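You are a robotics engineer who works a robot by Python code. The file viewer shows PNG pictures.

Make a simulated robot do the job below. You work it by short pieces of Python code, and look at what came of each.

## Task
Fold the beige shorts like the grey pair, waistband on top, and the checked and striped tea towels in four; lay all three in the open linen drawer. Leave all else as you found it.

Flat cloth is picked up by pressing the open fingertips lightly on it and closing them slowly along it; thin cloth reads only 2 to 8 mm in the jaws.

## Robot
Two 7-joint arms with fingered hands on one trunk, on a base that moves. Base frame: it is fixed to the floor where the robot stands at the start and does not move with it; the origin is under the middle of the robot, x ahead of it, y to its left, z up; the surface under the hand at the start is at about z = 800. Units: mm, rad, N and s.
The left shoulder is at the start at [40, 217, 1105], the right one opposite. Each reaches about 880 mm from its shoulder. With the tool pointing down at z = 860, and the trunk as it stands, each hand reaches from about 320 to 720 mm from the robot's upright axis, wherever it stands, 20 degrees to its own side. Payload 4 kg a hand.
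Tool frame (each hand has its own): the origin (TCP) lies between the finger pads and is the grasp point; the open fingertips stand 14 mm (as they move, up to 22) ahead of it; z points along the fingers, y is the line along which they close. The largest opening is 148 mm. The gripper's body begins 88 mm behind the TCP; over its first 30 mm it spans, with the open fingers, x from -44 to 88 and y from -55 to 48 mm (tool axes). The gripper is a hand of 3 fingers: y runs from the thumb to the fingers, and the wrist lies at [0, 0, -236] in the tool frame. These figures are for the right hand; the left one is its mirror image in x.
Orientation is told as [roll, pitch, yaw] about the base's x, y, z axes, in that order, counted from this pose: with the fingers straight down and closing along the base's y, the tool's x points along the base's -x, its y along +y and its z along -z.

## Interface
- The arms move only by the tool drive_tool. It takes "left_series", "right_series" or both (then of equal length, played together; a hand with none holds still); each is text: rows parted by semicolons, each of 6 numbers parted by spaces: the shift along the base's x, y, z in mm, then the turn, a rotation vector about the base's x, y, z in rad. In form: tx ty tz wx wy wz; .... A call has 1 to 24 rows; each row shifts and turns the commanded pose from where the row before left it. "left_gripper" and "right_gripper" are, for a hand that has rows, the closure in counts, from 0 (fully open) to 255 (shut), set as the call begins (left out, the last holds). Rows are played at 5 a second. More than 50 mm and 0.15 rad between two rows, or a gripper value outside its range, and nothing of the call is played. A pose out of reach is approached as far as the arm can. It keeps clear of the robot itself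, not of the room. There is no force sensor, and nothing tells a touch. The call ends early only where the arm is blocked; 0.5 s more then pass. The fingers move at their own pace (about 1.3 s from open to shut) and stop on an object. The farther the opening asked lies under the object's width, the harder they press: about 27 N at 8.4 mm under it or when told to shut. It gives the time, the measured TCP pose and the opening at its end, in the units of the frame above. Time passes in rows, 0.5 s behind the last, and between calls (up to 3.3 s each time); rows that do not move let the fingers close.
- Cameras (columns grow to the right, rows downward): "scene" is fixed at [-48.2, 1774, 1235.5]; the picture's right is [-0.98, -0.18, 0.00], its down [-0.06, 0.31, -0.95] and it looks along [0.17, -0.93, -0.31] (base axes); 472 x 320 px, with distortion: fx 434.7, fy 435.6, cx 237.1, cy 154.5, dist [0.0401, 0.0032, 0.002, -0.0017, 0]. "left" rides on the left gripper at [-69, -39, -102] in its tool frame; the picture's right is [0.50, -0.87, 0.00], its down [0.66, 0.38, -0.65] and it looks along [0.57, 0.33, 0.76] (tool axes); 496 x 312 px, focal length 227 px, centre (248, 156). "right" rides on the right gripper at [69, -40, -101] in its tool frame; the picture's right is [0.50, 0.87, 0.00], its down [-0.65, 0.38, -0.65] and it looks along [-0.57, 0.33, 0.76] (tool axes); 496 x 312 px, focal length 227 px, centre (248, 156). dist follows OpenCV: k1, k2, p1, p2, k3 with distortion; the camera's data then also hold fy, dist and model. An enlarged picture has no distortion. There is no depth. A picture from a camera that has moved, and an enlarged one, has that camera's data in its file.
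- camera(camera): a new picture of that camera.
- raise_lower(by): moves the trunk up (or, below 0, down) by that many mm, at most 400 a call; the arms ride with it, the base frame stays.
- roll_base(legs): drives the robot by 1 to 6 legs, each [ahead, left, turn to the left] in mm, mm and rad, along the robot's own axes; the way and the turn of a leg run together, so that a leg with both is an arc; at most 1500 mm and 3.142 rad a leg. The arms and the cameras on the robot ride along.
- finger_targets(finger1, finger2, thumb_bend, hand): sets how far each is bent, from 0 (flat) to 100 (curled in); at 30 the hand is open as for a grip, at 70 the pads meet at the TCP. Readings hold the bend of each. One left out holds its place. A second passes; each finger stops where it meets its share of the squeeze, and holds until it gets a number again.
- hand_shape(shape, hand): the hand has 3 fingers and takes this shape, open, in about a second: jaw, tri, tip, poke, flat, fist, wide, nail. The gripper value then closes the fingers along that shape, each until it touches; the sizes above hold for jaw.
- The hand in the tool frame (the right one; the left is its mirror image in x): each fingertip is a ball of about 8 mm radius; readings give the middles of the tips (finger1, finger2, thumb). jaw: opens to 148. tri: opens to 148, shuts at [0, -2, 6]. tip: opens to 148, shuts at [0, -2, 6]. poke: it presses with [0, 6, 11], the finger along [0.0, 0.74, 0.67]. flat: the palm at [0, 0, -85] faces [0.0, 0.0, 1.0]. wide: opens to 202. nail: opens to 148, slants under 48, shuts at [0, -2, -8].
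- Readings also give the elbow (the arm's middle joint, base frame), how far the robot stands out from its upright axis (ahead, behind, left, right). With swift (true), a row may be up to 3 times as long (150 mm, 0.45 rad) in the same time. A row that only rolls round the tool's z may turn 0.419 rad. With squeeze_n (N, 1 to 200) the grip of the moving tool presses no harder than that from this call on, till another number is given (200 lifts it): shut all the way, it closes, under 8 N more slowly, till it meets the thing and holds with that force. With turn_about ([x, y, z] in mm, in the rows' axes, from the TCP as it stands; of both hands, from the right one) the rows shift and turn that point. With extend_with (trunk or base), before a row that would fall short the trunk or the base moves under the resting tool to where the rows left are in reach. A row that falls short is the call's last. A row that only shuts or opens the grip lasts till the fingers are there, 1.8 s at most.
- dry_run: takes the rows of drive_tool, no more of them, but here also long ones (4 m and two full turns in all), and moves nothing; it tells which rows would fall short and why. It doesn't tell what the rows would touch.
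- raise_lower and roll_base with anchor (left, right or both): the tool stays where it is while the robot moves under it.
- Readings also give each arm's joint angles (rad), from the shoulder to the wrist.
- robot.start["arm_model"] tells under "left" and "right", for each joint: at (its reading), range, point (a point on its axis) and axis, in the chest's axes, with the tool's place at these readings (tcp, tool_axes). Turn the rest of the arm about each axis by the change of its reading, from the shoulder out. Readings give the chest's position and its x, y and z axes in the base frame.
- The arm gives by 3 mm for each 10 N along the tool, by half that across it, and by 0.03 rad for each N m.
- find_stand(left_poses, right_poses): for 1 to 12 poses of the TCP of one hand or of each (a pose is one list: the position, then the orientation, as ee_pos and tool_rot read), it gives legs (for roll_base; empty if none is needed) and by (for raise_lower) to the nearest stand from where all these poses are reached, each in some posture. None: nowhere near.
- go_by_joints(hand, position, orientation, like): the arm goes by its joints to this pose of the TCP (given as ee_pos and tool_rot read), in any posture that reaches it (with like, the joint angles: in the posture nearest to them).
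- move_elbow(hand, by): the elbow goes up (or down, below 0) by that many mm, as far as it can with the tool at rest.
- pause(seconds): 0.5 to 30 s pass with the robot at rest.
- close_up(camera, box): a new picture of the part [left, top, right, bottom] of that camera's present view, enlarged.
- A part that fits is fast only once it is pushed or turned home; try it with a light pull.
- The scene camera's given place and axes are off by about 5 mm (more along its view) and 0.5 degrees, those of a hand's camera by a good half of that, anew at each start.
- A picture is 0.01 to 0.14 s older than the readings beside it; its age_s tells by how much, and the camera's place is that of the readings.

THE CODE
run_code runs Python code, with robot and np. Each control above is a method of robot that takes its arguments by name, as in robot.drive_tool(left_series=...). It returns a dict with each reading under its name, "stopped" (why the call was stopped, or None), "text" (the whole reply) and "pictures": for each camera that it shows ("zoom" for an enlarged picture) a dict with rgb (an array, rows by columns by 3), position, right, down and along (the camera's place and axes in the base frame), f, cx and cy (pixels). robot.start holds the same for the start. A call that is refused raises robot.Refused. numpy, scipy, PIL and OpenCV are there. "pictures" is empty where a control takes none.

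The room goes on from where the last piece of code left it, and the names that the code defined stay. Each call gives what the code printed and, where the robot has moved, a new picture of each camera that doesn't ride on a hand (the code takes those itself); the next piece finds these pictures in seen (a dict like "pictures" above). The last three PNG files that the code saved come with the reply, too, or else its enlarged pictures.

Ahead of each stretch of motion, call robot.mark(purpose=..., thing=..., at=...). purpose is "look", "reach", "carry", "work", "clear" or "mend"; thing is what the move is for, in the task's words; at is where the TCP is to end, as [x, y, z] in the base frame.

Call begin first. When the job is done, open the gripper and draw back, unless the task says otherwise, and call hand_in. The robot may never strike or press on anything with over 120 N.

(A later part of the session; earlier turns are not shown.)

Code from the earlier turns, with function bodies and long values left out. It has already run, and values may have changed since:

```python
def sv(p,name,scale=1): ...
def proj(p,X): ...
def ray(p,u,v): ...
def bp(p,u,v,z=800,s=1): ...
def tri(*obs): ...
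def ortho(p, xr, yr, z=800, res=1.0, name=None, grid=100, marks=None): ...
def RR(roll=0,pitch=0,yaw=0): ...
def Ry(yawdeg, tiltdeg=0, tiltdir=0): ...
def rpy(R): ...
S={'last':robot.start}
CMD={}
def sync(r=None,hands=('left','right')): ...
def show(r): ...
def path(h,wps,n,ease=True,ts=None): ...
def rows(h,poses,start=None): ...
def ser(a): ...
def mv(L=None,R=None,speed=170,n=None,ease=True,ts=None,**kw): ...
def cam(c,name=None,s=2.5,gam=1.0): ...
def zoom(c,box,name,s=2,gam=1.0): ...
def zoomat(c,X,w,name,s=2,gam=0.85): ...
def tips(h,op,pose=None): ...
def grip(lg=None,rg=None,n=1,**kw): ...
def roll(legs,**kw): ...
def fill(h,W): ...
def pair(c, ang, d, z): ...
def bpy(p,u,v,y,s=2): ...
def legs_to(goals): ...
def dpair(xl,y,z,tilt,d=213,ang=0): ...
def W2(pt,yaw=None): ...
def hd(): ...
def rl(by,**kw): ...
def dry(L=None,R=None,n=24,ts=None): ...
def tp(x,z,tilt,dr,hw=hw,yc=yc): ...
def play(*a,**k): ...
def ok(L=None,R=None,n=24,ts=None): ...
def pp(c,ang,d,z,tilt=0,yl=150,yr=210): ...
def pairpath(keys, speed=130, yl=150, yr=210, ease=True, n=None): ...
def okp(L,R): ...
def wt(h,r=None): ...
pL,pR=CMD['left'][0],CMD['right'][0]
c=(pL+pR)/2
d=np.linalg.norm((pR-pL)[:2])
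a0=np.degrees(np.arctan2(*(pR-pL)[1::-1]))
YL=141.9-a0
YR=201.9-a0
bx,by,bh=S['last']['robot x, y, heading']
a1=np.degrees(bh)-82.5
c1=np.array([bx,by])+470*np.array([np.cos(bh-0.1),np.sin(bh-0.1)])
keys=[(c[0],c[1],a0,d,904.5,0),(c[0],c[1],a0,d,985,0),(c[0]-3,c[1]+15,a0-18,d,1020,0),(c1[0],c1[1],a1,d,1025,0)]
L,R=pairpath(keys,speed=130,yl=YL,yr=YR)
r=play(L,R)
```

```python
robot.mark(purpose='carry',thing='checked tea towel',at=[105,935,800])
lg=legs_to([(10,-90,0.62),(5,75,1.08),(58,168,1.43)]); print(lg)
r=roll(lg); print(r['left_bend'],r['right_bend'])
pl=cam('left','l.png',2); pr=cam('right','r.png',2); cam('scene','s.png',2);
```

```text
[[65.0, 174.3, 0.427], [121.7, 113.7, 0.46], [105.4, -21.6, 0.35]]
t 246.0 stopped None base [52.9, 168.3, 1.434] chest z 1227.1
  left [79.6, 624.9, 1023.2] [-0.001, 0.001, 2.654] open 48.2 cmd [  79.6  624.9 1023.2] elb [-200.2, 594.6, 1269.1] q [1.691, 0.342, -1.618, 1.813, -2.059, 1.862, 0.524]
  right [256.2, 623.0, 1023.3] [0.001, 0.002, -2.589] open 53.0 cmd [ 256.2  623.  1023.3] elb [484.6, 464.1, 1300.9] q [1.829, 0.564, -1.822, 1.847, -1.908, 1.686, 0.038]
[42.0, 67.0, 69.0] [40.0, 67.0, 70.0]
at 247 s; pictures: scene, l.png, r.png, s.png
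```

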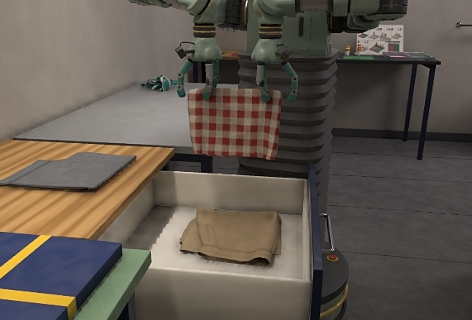

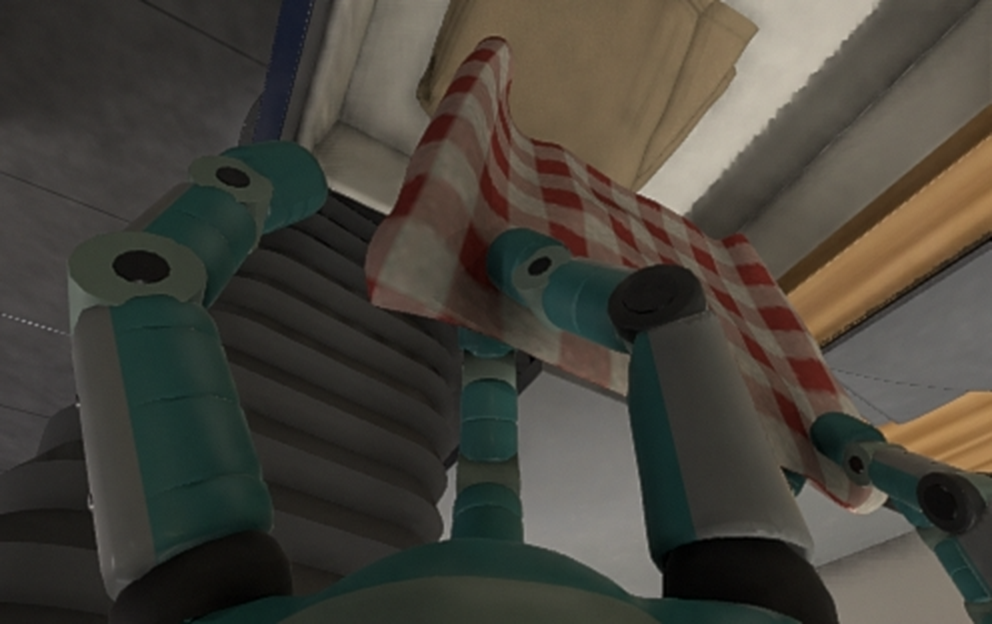

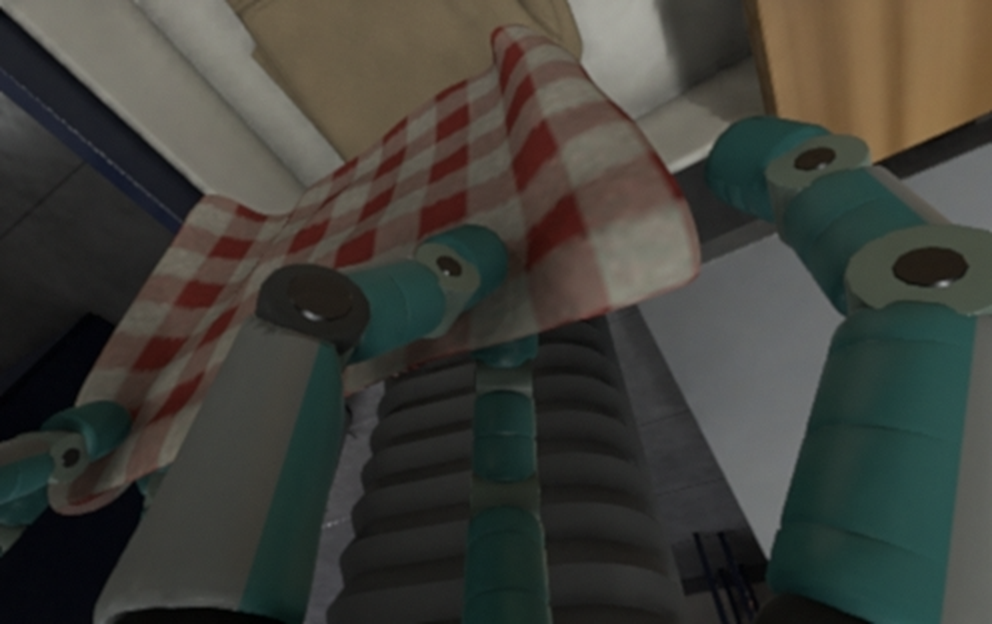

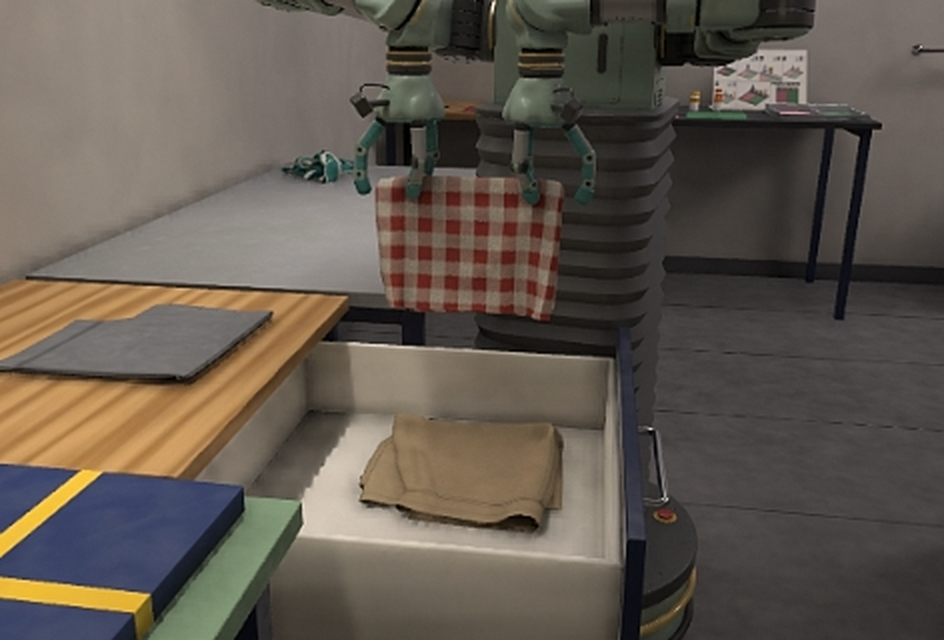

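```python
r=rl(-170)
def pstate():
    pL,pR=CMD['left'][0],CMD['right'][0]
    c=(pL+pR)/2; return c,np.linalg.norm((pR-pL)[:2]),np.degrees(np.arctan2(*(pR-pL)[1::-1]))
c,d0,a0=pstate(); print(c,d0,a0); d=175.5
keys=[(c[0],c[1],a0,d0,c[2],0),(172,800,1,d,c[2],25),(175,925,2.5,d,812,48)]
L,R=pairpath(keys,speed=150,yl=YL,yr=YR)
keys2=keys+[(175,925,2.5,d,760,48),(176,880,2.5,d,700,45),(178,825,2.5,d,628,30)]
L2,R2=pairpath(keys2,speed=150,yl=YL,yr=YR)
print(okp(L2,R2))
```

```text
t 249.9 stopped None base [53.0, 168.3, 1.434] chest z 1056.6
  left [80.7, 623.1, 855.1] [-0.003, 0.001, 2.654] open 48.2 cmd [ 80.7 623.1 855.1] elb [-198.7, 598.7, 1099.1] q [1.688, 0.342, -1.611, 1.812, -2.065, 1.868, 0.522]
  right [256.2, 621.7, 856.9] [-0.001, 0.002, -2.589] open 53.1 cmd [256.2 621.7 856.9] elb [487.0, 463.8, 1130.3] q [1.827, 0.562, -1.817, 1.845, -1.911, 1.691, 0.037]
[168.45 622.4  856.  ] 175.5055839567505 -0.4570506546214223
True
at 250 s; pictures: scene
```

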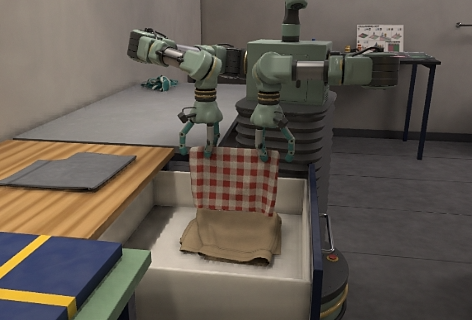

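```python
r=play(L,R); print(r['left_bend'],r['right_bend'])
pl=cam('left','l.png',2); pr=cam('right','r.png',2); zoom('scene',[130,130,330,290],'z',2);
```

```text
t 253.1 stopped None base [53.0, 168.3, 1.434] chest z 1055.0
  left [86.7, 920.8, 811.9] [-0.776, -0.355, 2.847] open 48.4 cmd [ 87.3 921.2 812. ] elb [-134.0, 599.0, 1058.3] q [1.609, 0.157, -1.955, 1.19, -2.642, 1.246, 0.744]
  right [264.1, 929.7, 809.7] [-0.753, 0.414, -2.694] open 53.3 cmd [262.7 928.8 812. ] elb [411.8, 513.1, 1018.0] q [1.484, 0.326, -1.702, 1.108, -2.473, 0.892, 0.141]
[42.0, 68.0, 69.0] [40.0, 67.0, 70.0]
at 254 s; pictures: scene, l.png, r.png, z.png
```

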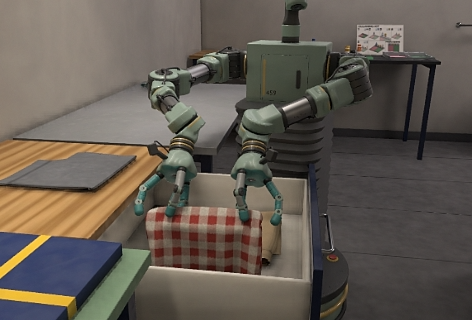

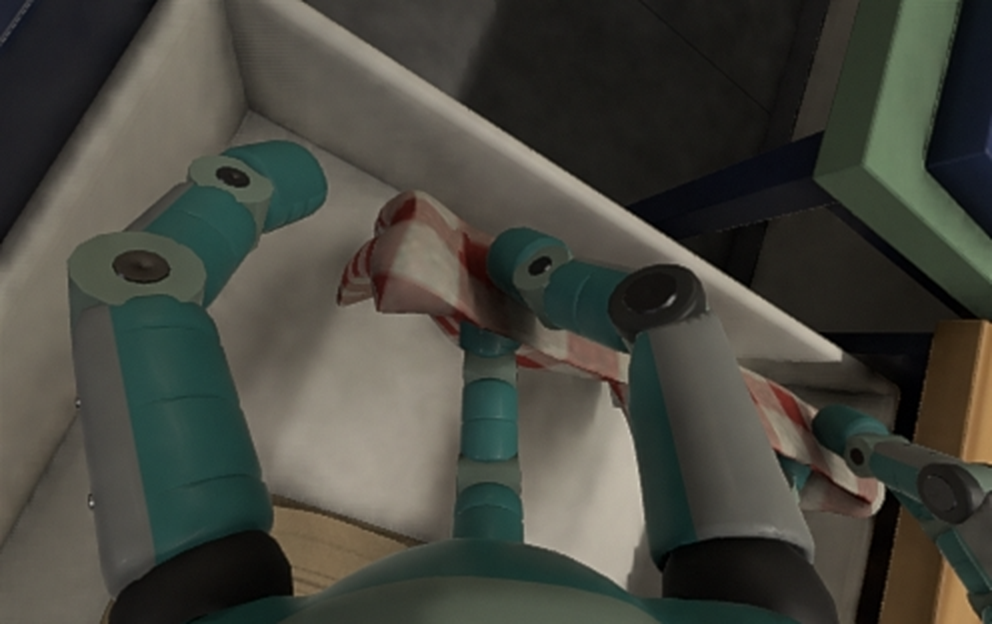

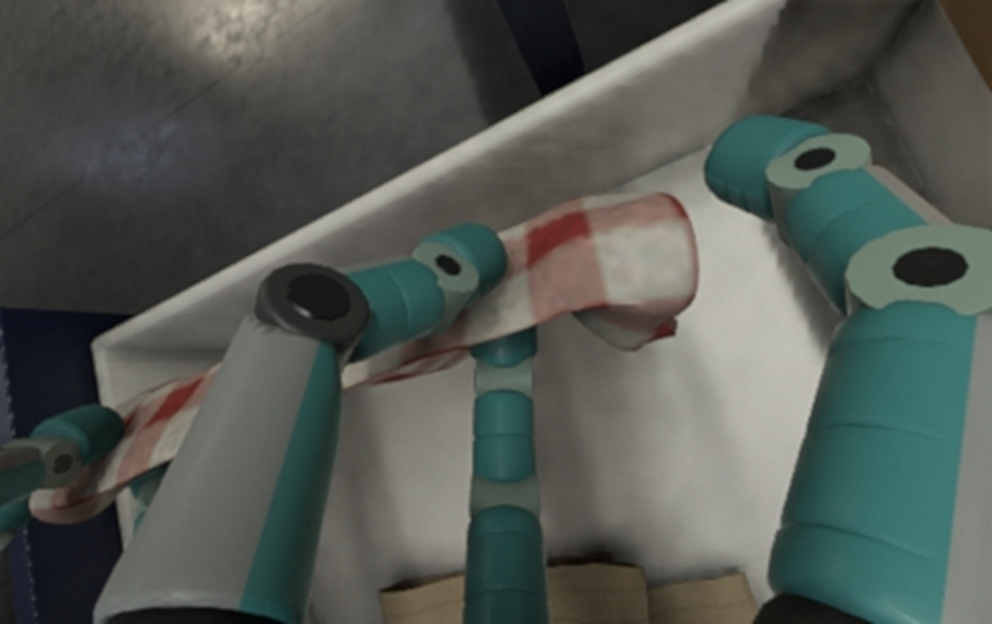

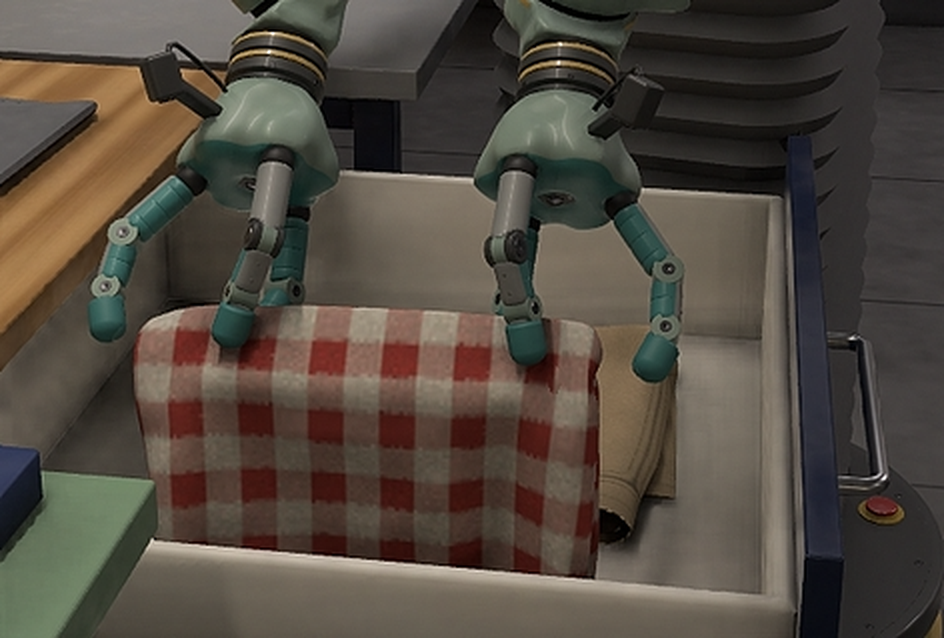

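```python
print('far-left floor corner',bp(pl,247,110,600,2),'floor edge',bp(pl,390,187,600,2))
print('far-right floor corner',bp(pr,872,72,600,2),'edge',bp(pr,625,183,600,2),bp(pr,720,145,600,2))
print('top corner', tri((pl,222,2,2),(pr,104,347,2)))
print('wall top', bp(pl,400,90,723,2),bp(pl,600,210,723,2),bp(pr,400,190,723,2),bp(pr,700,18,723,2))
print('shorts',[np.round(bp(pr,u,v,615,2)) for u,v in((383,592),(590,563),(742,574))],[np.round(bp(pl,u,v,615,2)) for u,v in((300,505),(420,535))])
for z in (645,660): print(z,'A corner left',np.round(bp(pl,342,303,z,2)),'A corner right',np.round(bp(pr,632,348,z,2)),np.round(bp(pr,675,333,z,2)),'mid',np.round(bp(pl,560,370,z,2)),np.round(bp(pr,420,375,z,2)))
print(pl['position'],pr['position'])
zoom('left',[150,80,330,215],'zl',2); zoom('right',[160,80,370,200],'zr',2);
```

```text
far-left floor corner [ -46.39281258 1002.85801452  600.        ] floor edge [  53.18978235 1007.16000686  600.        ]
far-right floor corner [ 464.11471474 1026.62432101  600.        ] edge [ 310.05314805 1019.24627799  600.        ] [ 374.07946824 1019.32187794  600.        ]
top corner (array([-36.99252302, 996.60778582, 729.34886537]), [5.3, 5.3])
wall top [  34.64647349 1005.71210118  723.        ] [ 153.33946264 1013.28504337  723.        ] [ 198.67871681 1018.70551505  723.        ] [ 356.41576386 1032.26567368  723.        ]
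shorts [array([ 46., 779., 615.]), array([212., 779., 615.]), array([300., 762., 615.])] [array([ 93., 791., 615.]), array([176., 795., 615.])]
645 A corner left [ 59. 913. 645.] A corner right [282. 906. 645.] [308. 908. 645.] mid [213. 937. 645.] [140. 928. 645.]
660 A corner left [ 58. 912. 660.] A corner right [283. 906. 660.] [307. 908. 660.] mid [204. 934. 660.] [148. 927. 660.]
[ 46.  888.4 928.3] [299.5 904.2 927.2]
at 256 s; pictures: zl.png, zr.png
```

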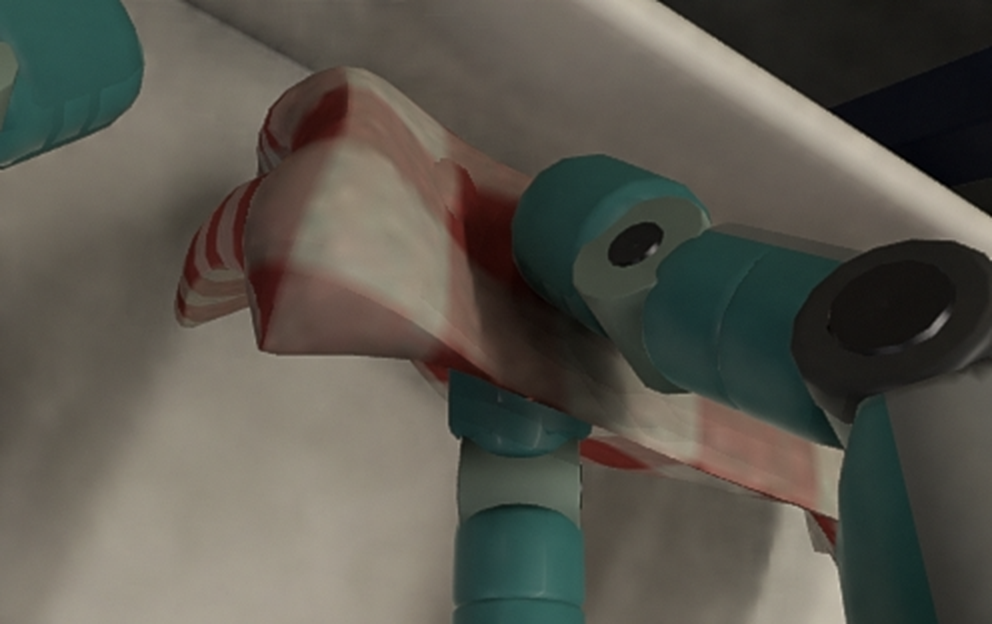

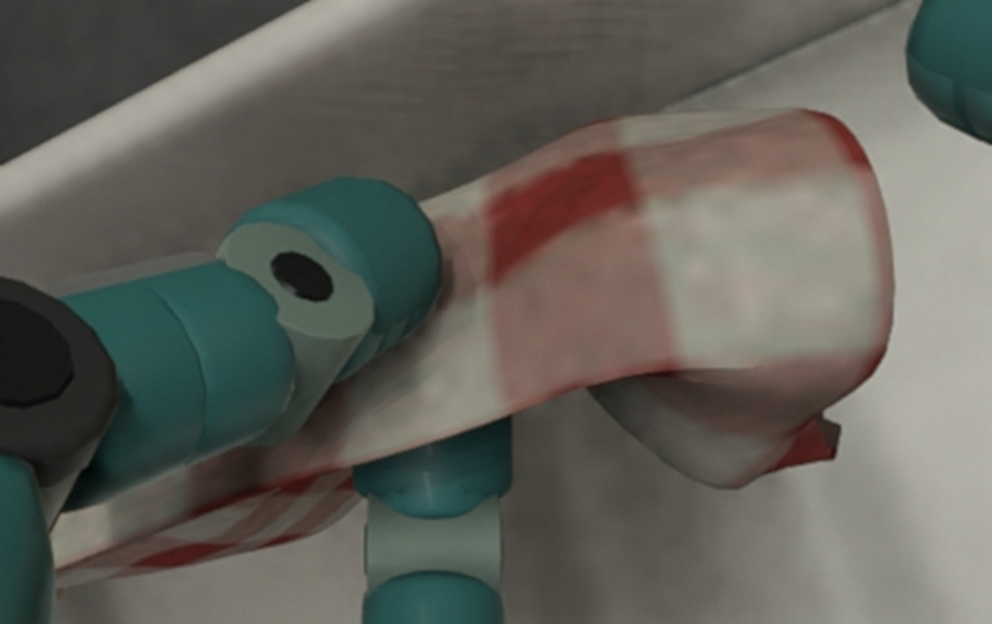

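```python
k0=(175,925,2.5,d,812,48)
for y,t in ((975,55),(985,58),(995,62),(1000,66)):
    keys=[k0,(173,y,2.5,d,800,t),(173,y-5,2.5,d,762,t),(175,y-45,2.5,d,735,t-3),(177,880,2.5,d,685,45),(179,830,2.5,d,628,30)]
    L,R=pairpath(keys,speed=150,yl=YL,yr=YR); print(y,t,okp(L,R))
```

```text
975 55 True
985 58 True
995 62 True
right hand would fall short: row 5, 6 (row 5: joint 5 at its end (1 is at the shoulder); short by 9.0 mm and 0.0 rad; another posture of the arm reaches the last pose; with extend_with the robot looks for a place from which the ro
1000 66 False
at 256 s; pictures: scene
```

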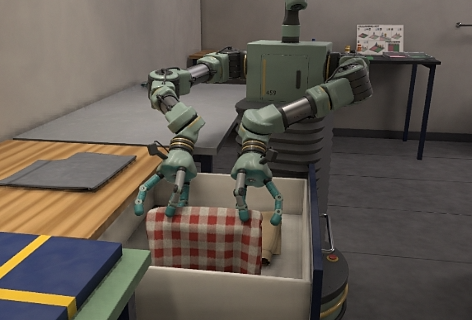

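```python
keys=[k0,(173,984,2.5,d,795,58),(173,985,2.5,d,762,58),(174,965,2.5,d,742,56),(175,925,2.5,d,713,52)]
L,R=pairpath(keys,speed=90,yl=YL,yr=YR); assert okp(L,R)
r=play(L,R); print(r['left_bend'],r['right_bend'])
pl=cam('left','l.png',2); pr=cam('right','r.png',2); zoom('scene',[130,160,330,320],'z',2);
```

```text
t 258.7 stopped None base [53.0, 168.3, 1.434] chest z 1057.2
  left [87.9, 921.8, 712.6] [-0.848, -0.371, 2.872] open 48.4 cmd [ 87.3 921.2 713. ] elb [-108.2, 593.6, 999.8] q [1.457, 0.077, -2.122, 1.058, -2.789, 1.087, 1.037]
  right [264.3, 932.1, 709.4] [-0.823, 0.442, -2.725] open 53.3 cmd [262.7 928.8 713. ] elb [391.7, 505.5, 942.4] q [1.251, 0.278, -1.627, 0.965, -2.74, 0.7, 0.314]
[42.0, 68.0, 69.0] [40.0, 68.0, 70.0]
at 259 s; pictures: scene, l.png, r.png, z.png
```

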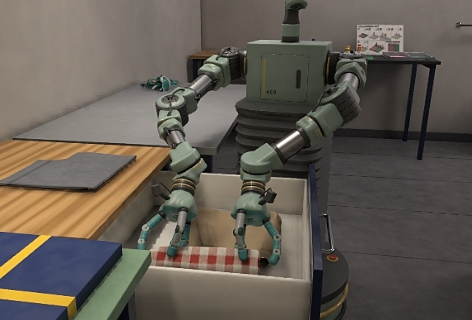

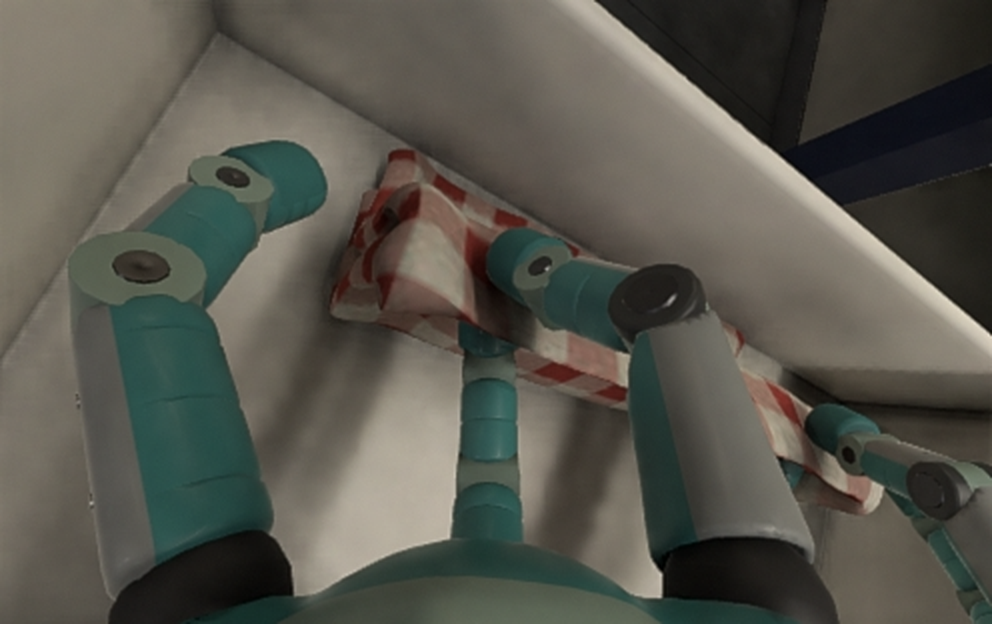

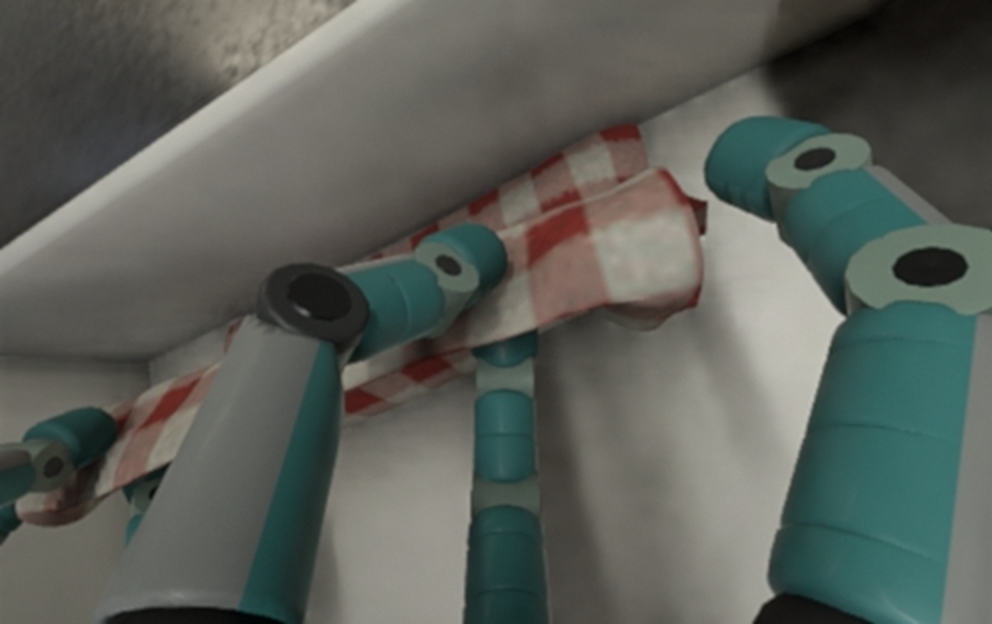

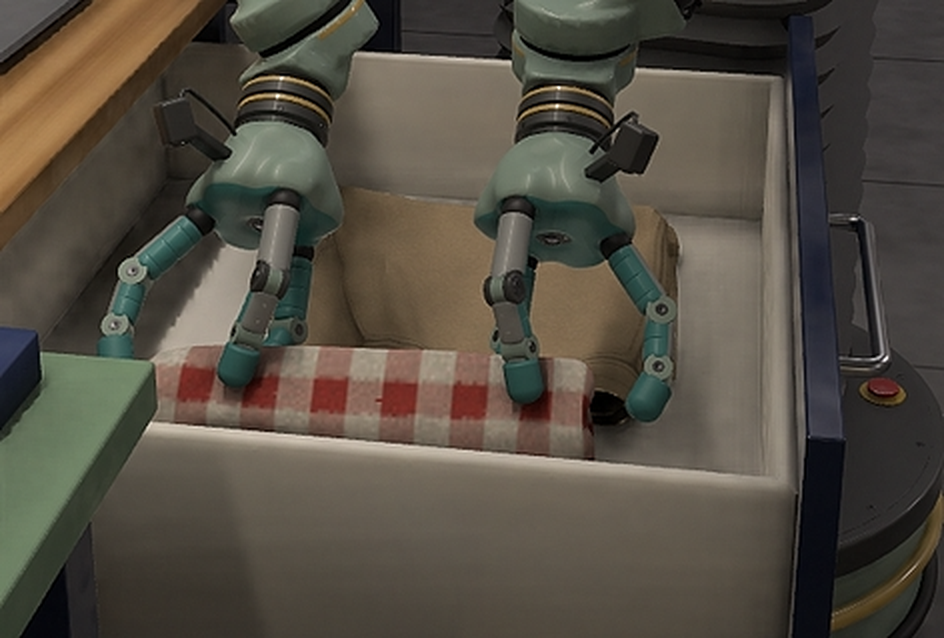

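```python
keys=[(175,925,2.5,d,713,52),(177,878,2.5,d,672,45),(179,838,2.5,d,634,32)]
L,R=pairpath(keys,speed=80,yl=YL,yr=YR); assert okp(L,R)
r=play(L,R); print(r['left_bend'],r['right_bend'])
pl=cam('left','l.png',2); pr=cam('right','r.png',2); zoom('scene',[130,160,330,320],'z',2);
```

```text
t 261.6 stopped None base [52.9, 168.3, 1.434] chest z 1057.7
  left [89.5, 832.5, 633.0] [-0.503, -0.247, 2.77] open 48.3 cmd [ 91.3 834.2 634. ] elb [-117.8, 592.3, 980.2] q [1.395, 0.106, -2.068, 1.148, -2.496, 1.115, 0.848]
  right [267.3, 844.4, 632.9] [-0.482, 0.287, -2.601] open 53.0 cmd [266.7 841.8 634. ] elb [406.9, 497.8, 945.9] q [1.262, 0.323, -1.758, 1.08, -2.412, 0.902, 0.093]
[42.0, 68.0, 69.0] [40.0, 68.0, 70.0]
at 262 s; pictures: scene, l.png, r.png, z.png
```

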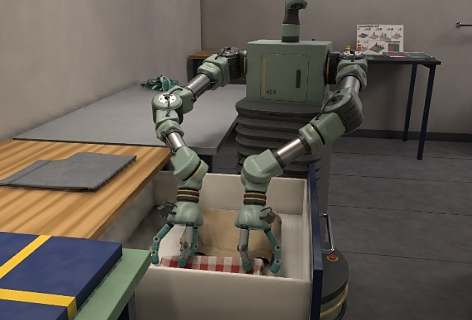

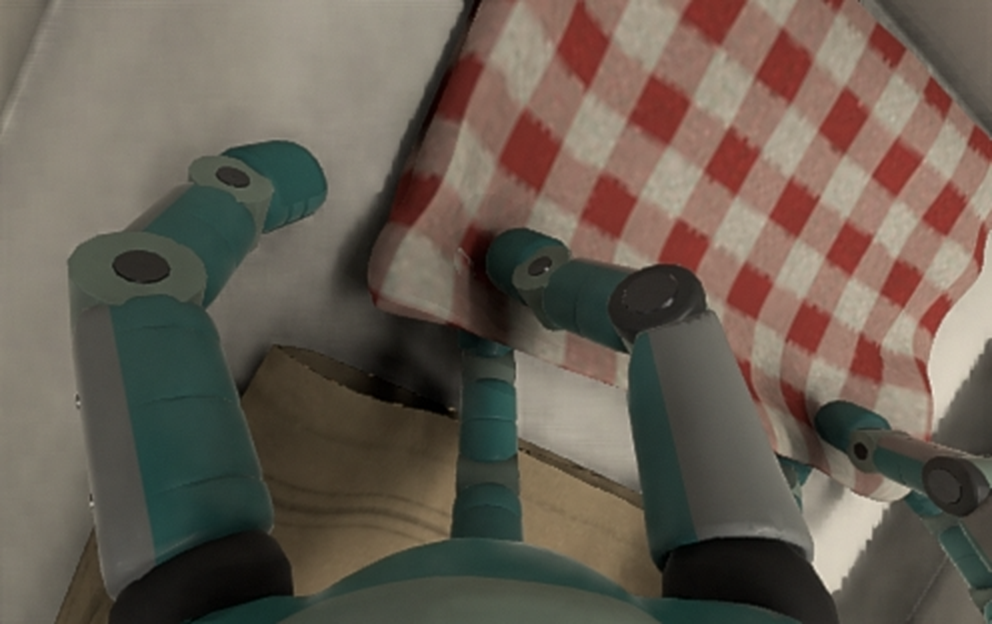

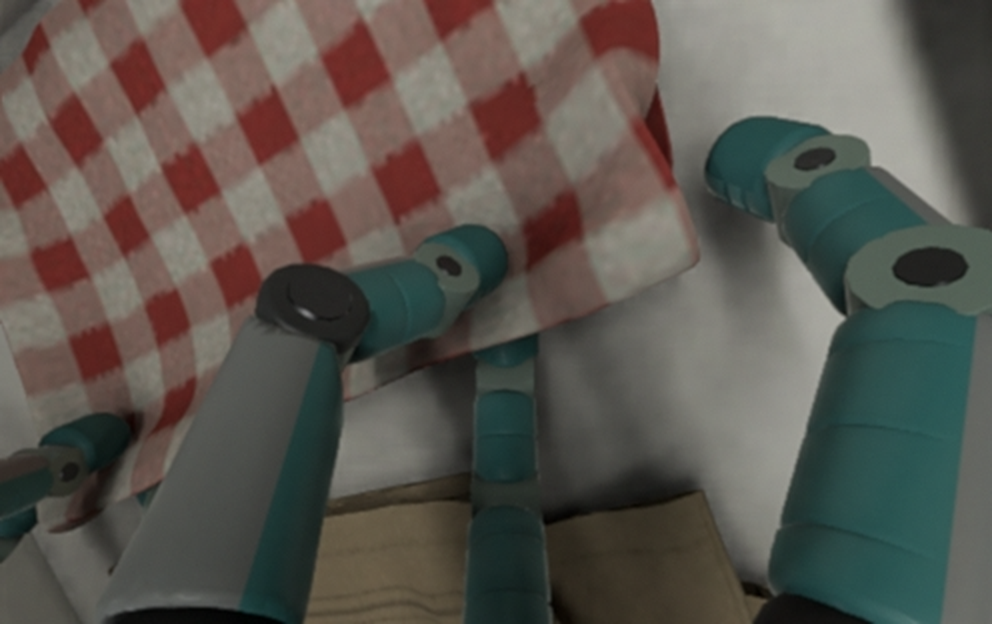

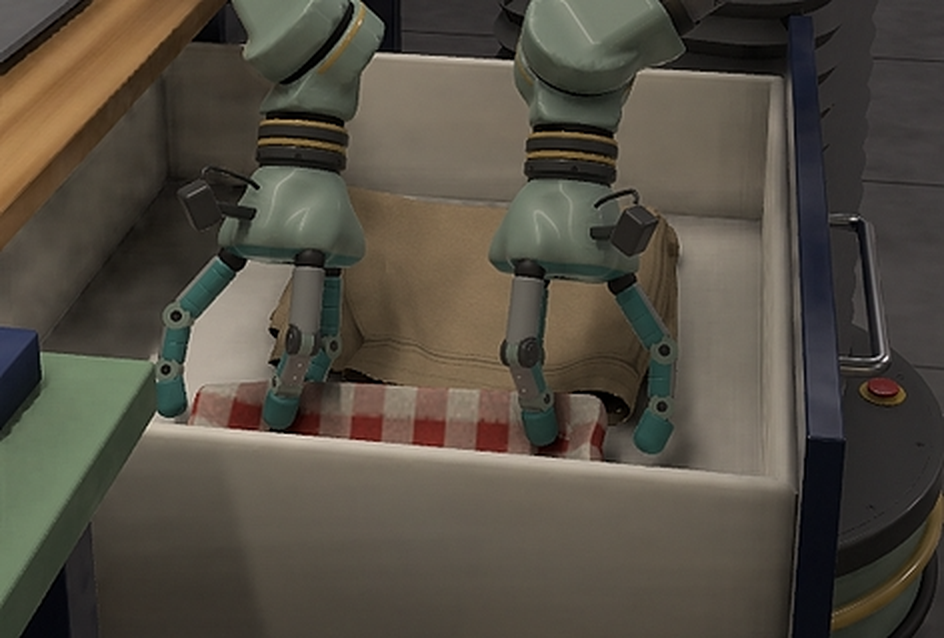

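```python
robot.mark(purpose='clear',thing='checked tea towel',at=[90,760,800])
for h in ('left','right'):
    r=robot.finger_targets(hand=h,finger2=54,thumb_bend=46); show(r)
keys=[(179,838,2.5,d,634,32),(179,815,2.5,d,660,32),(178,795,2.5,d,720,35),(176,800,2.5,d,800,42)]
L,R=pairpath(keys,speed=130,yl=YL,yr=YR); assert okp(L,R)
r=play(L,R)
pl=cam('left','l.png',2); pr=cam('right','r.png',2); zoom('scene',[130,160,330,320],'z',2);
```

```text
t 263.0 stopped None base [52.9, 168.3, 1.434] chest z 1057.7
  left [89.0, 832.6, 633.0] [-0.503, -0.247, 2.771] open 81.4 cmd [ 91.3 834.2 634. ] elb [-117.8, 592.3, 980.2] q [1.395, 0.108, -2.068, 1.15, -2.496, 1.117, 0.848]
  right [267.8, 844.4, 632.8] [-0.482, 0.287, -2.601] open 53.0 cmd [266.7 841.8 634. ] elb [406.9, 497.8, 945.9] q [1.262, 0.325, -1.756, 1.08, -2.412, 0.902, 0.093]
t 264.3 stopped None base [53.0, 168.3, 1.434] chest z 1057.7
  left [89.1, 832.5, 633.0] [-0.503, -0.247, 2.771] open 81.5 cmd [ 91.3 834.2 634. ] elb [-117.8, 592.3, 980.2] q [1.395, 0.106, -2.068, 1.148, -2.496, 1.117, 0.848]
  right [267.7, 844.6, 633.4] [-0.482, 0.287, -2.601] open 85.7 cmd [266.7 841.8 634. ] elb [406.9, 497.8, 945.9] q [1.262, 0.325, -1.756, 1.08, -2.412, 0.902, 0.093]
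t 266.8 stopped None base [53.0, 168.3, 1.434] chest z 1055.6
  left [89.0, 797.1, 800.2] [-0.669, -0.313, 2.816] open 81.5 cmd [ 88.3 796.2 800. ] elb [-147.1, 597.1, 1113.3] q [1.766, 0.188, -2.11, 1.682, -2.62, 1.426, 1.051]
  right [264.3, 808.0, 796.3] [-0.646, 0.37, -2.658] open 85.6 cmd [263.7 803.8 800. ] elb [486.2, 477.0, 1034.8] q [1.529, 0.55, -1.772, 1.695, -2.677, 1.196, 0.361]
at 267 s; pictures: scene, l.png, r.png, z.png
```

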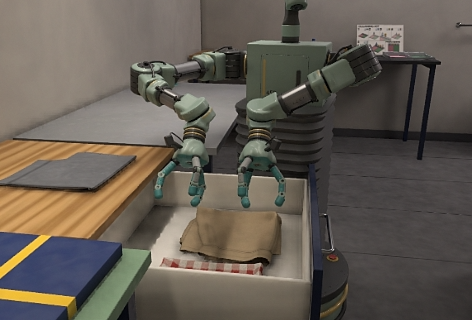

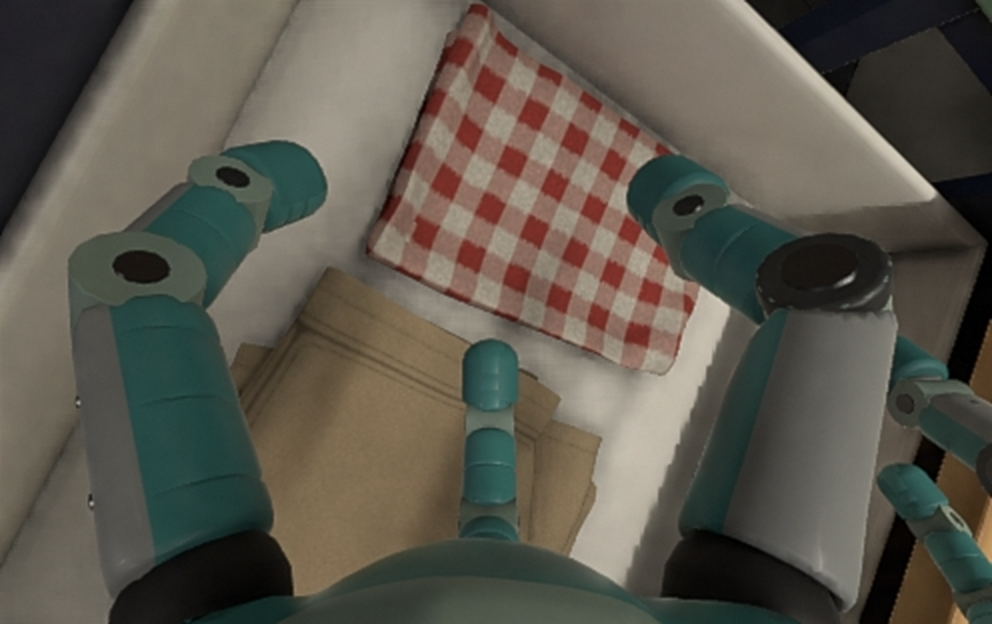

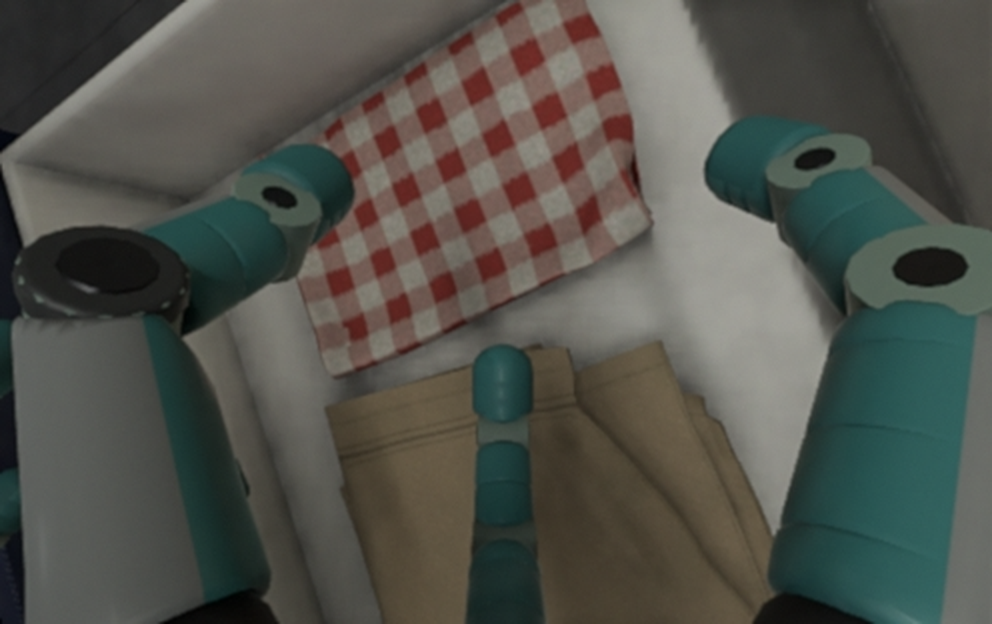

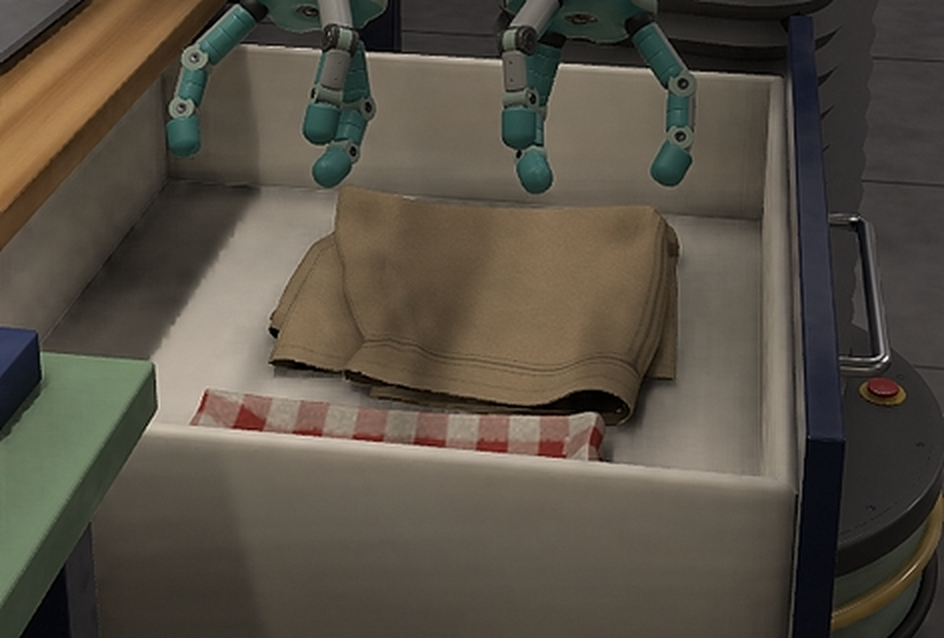

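```python
a=ortho(pl,(-60,420),(700,1060),612,0.6,'ol.png',50)
for n,(a,b) in dict(near_left=((368,252),(333,377)),near_right=((667,375),(652,226))).items():
    print(n,tri((pl,*a,2),(pr,*b,2)))
zs=zoom('scene',[130,66,190,100],'zs',2.4,gam=0.8)
```

```text
near_left (array([ 63.18404176, 806.40146236, 618.83542059]), [0.1, 0.1])
near_right (array([318.85937593, 832.11950664, 619.86733943]), [1.5, 1.5])
at 267 s; pictures: ol.png, zs.png
```

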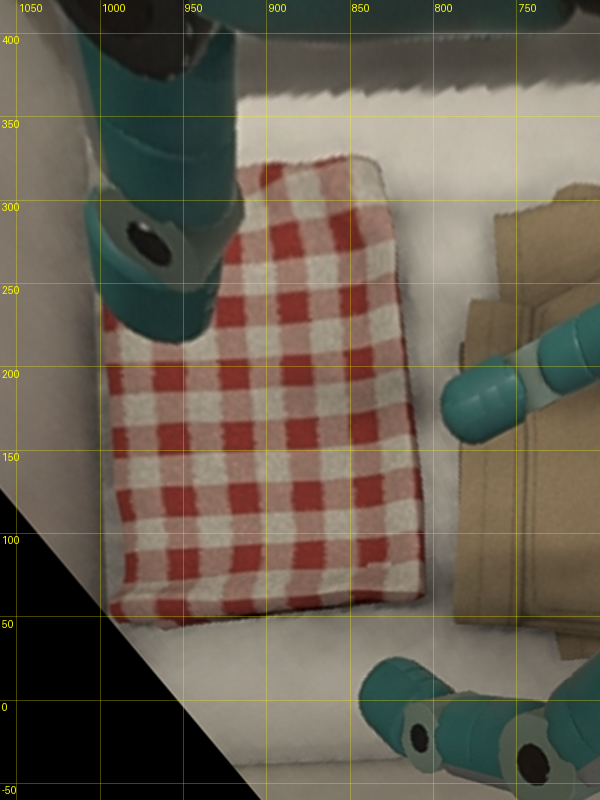

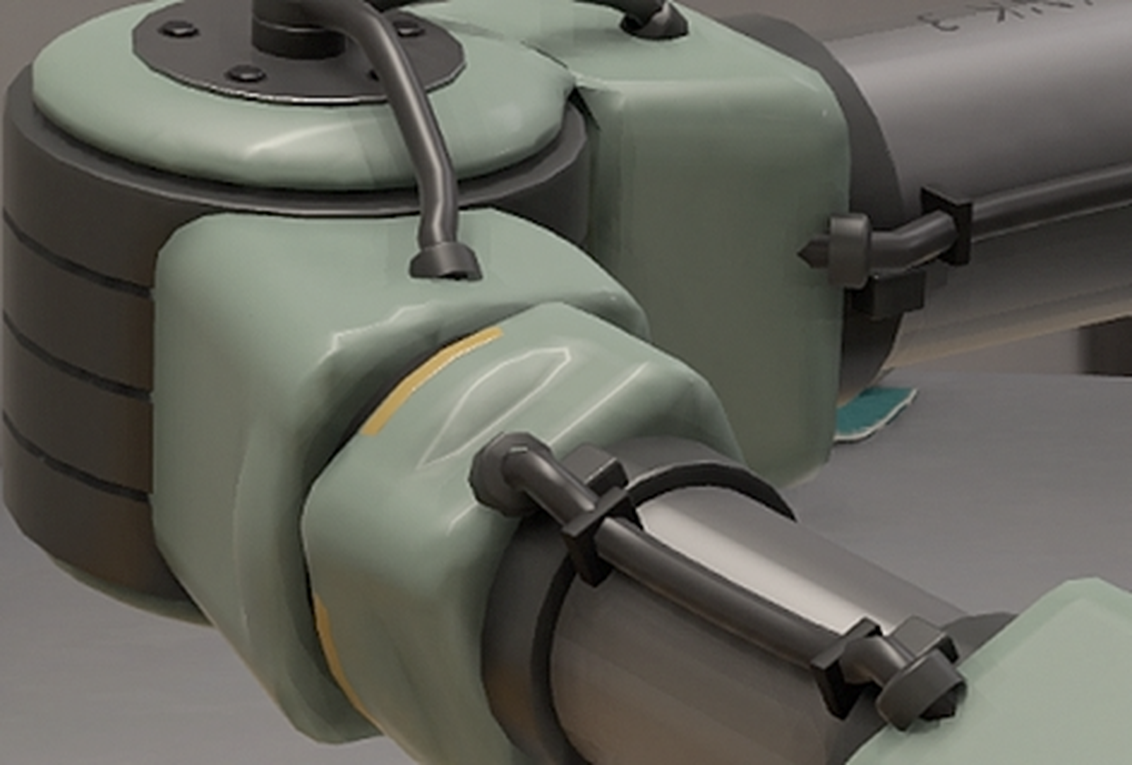

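```python
am=robot.start['arm_model']
for h in ('left','right'):
    J=am[h]['joints'] if isinstance(am[h],dict) and 'joints' in am[h] else am[h]
    try: print(h,[np.round(j['range'],2).tolist() for j in J])
    except Exception as e: print(str(am[h])[:600])
def rel(x,y,z):
    bx,by,bh=S['last']['robot x, y, heading']; return (bx+x*np.cos(bh)-y*np.sin(bh),by+x*np.sin(bh)+y*np.cos(bh),z)
H=np.degrees(S['last']['robot x, y, heading'][2])
L=[((70,740,900),Ry(152,25,90)),(rel(420,230,1040),Ry(H+80))]
R=[((290,770,900),Ry(225,25,90)),(rel(490,-370,1020),Ry(H+215)),(rel(440,-470,1040),Ry(H+285))]
print(ok(L,R))
```

```text
{'at': [1.73276, 0.89867, -1.56905, 1.75702, -2.14675, 2.06385, -1.40237], 'range': [[-1.15192, 2.96706], [-0.40143, 2.56563], [-2.56563, 2.56563], [0.03491, 2.51327], [-2.86234, 2.86234], [-2.86234, 2.86234], [-3.00197, 3.00197]], 'point': [[35.0, 145.7, 1.1], [35.0, 215.9, 1.1], [102.3, 301.6, 12.5], [282.5, 482.9, 42.9], [362.2, 435.3, 56.4], [483.9, 292.3, 77.1], [484.3, 292.3, 22.1]], 'axis': [[0.0, -1.0, -0.0006], [-0.1657, -0.0006, 0.9862], [-0.6141, -0.7824, -0.1036], [0.1671, -0.0005, -0.9859], [-0.6444, 0.7568, -0.1096], [0.1409, 0.8534, 0.5018], [-0.0081, -0.0005, 1.0]], 'slides': [
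{'at': [1.71077, 0.59847, -1.35106, 1.97187, -2.15705, 2.25427, 2.17102], 'range': [[-1.15192, 2.96706], [-0.40143, 2.56563], [-2.56563, 2.56563], [0.03491, 2.51327], [-2.86234, 2.86234], [-2.86234, 2.86234], [-3.00197, 3.00197]], 'point': [[35.0, -147.1, 0.9], [35.0, -217.3, 0.8], [124.6, -279.0, 13.8], [349.0, -398.8, 53.1], [391.2, -319.4, 79.9], [420.1, -137.7, 122.5], [420.5, -137.6, 67.5]], 'axis': [[0.0, -1.0, -0.0006], [0.144, 0.0006, -0.9896], [0.8176, -0.5634, 0.1186], [-0.262, -0.1806, 0.948], [0.1528, 0.9622, 0.2256], [-0.4855, 0.7149, -0.5033], [0.0079, 0.001, -1.0]], 'slides': [F
right hand would fall short: row 19, 20, 21, 22, 23, 24 (row 19: joint 3, 7 at its end (1 is at the shoulder); short by 7.0 mm and 0.07 rad; another posture of the arm reaches the last pose; with extend_with the robot looks for a 
False
at 267 s; pictures: scene
```

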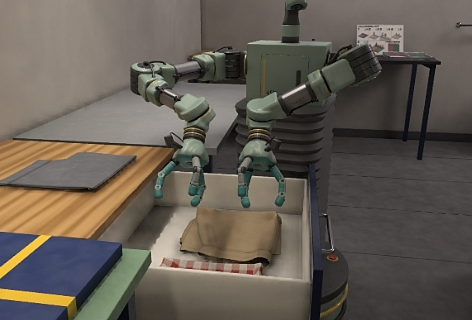

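```python
for yw in (-40,-55,-70):
    R=[((290,770,900),Ry(190,25,90)),(rel(490,-370,1020),Ry(H+20)),(rel(440,-470,1040),Ry(H+yw))]
    print(yw,ok(L,R))
```

```text
-40 True
-55 True
-70 True
at 267 s; pictures: scene
```

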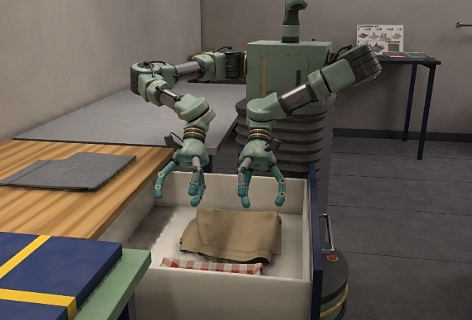

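```python
robot.mark(purpose='reach',thing='striped tea towel',at=[680,-730,1040])
R=[((290,770,900),Ry(190,25,90)),(rel(490,-370,1020),Ry(H+20)),(rel(440,-470,1040),Ry(H-62))]
assert ok(L,R)
r=mv(L,R,speed=230,lg=93,rg=60)
lg=legs_to([(5,40,0.95),(25,-250,0.55),(55,-560,0.55)]); print(lg)
r=roll(lg)
pr=cam('right','r.png',2,gam=0.7); zs=zoom('scene',[130,62,190,100],'zs',2.4,gam=0.8)
```

```text
t 273.7 stopped None base [53.0, 168.3, 1.434] chest z 1057.0
  left [-118.1, 616.2, 1041.0] [0.0, -0.002, 2.824] open 93.3 cmd [-117.6  615.7 1040. ] elb [-360.5, 475.1, 1243.0] q [2.342, 0.78, -1.923, 1.868, -1.667, 1.995, 0.171]
  right [580.1, 541.8, 1037.5] [-0.001, 0.001, 0.352] open 110.9 cmd [ 578.6  540.1 1040. ] elb [610.8, 278.2, 1166.6] q [2.255, 1.117, -1.848, 1.47, -2.306, 2.519, 2.016]
[[-138.3, -2.9, -0.484], [-184.3, -227.3, -0.4], [-136.5, -280.0, 0.0]]
t 279.5 stopped None base [50.6, -564.6, 0.559] chest z 1057.4
  left [287.0, -143.7, 1039.2] [0.007, 0.001, 1.951] open 93.3 cmd [ 287.  -143.7 1039.2] elb [23.2, -47.9, 1245.3] q [2.342, 0.778, -1.925, 1.861, -1.665, 1.998, 0.164]
  right [676.1, -729.1, 1038.3] [0.0, 0.003, -0.524] open 110.9 cmd [ 676.1 -729.1 1038.3] elb [492.4, -916.3, 1168.1] q [2.257, 1.117, -1.848, 1.47, -2.307, 2.52, 2.012]
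at 280 s; pictures: scene, r.png, zs.png
```

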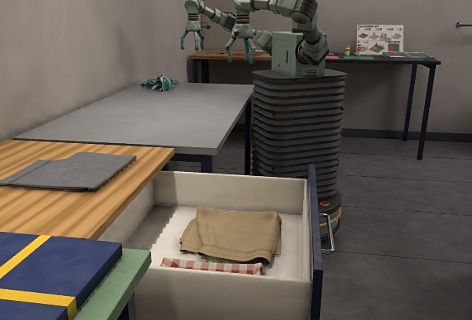

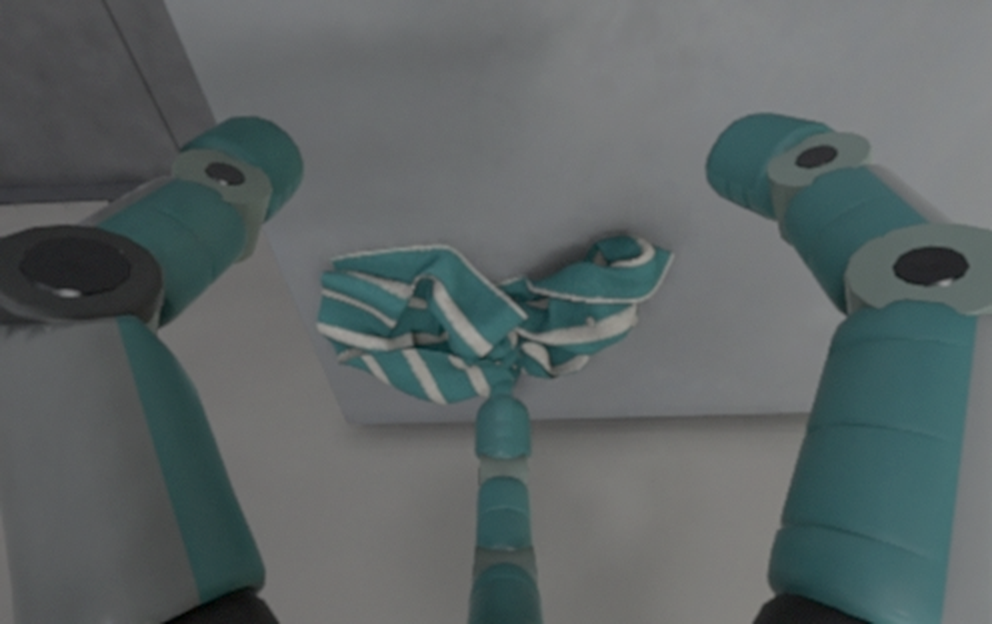

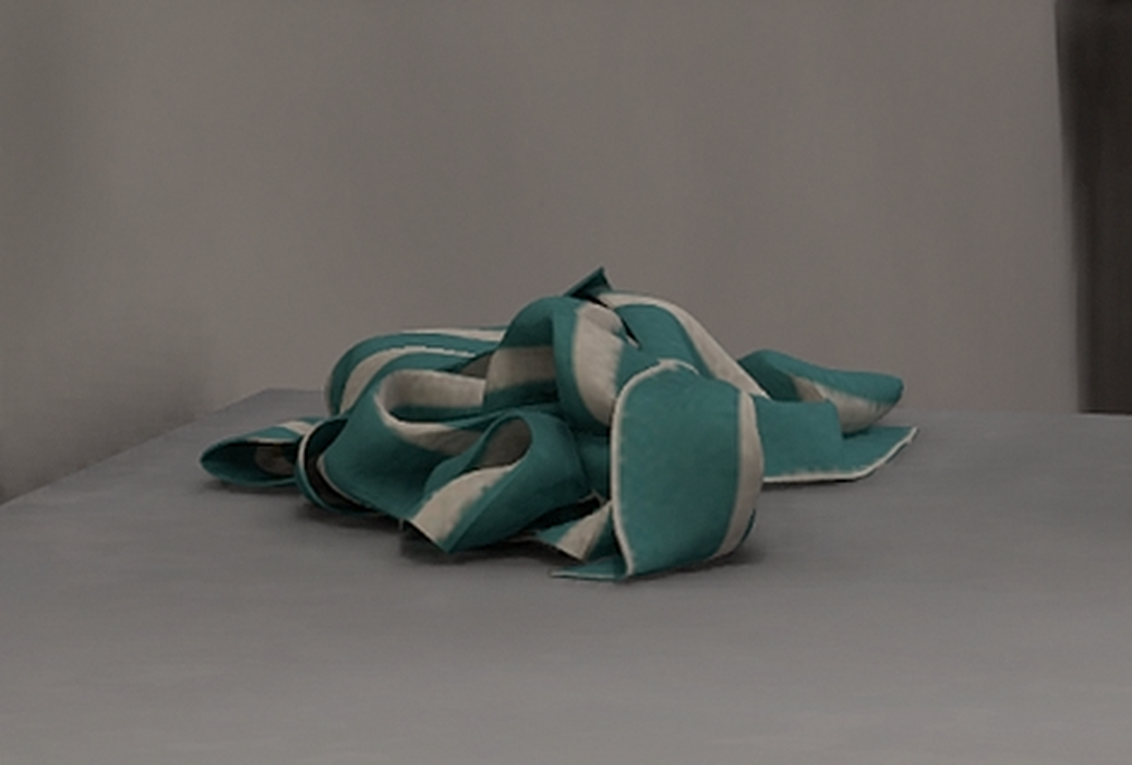

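```python
za=zoom('right',[150,105,350,215],'za',2.4,gam=0.65)
zb=zoom('right',[152,112,262,190],'zb',2.2,gam=0.65)
zc=zoom('right',[240,110,345,195],'zc',2.2,gam=0.65)
```

```text
at 280 s; pictures: za.png, zb.png, zc.png
```

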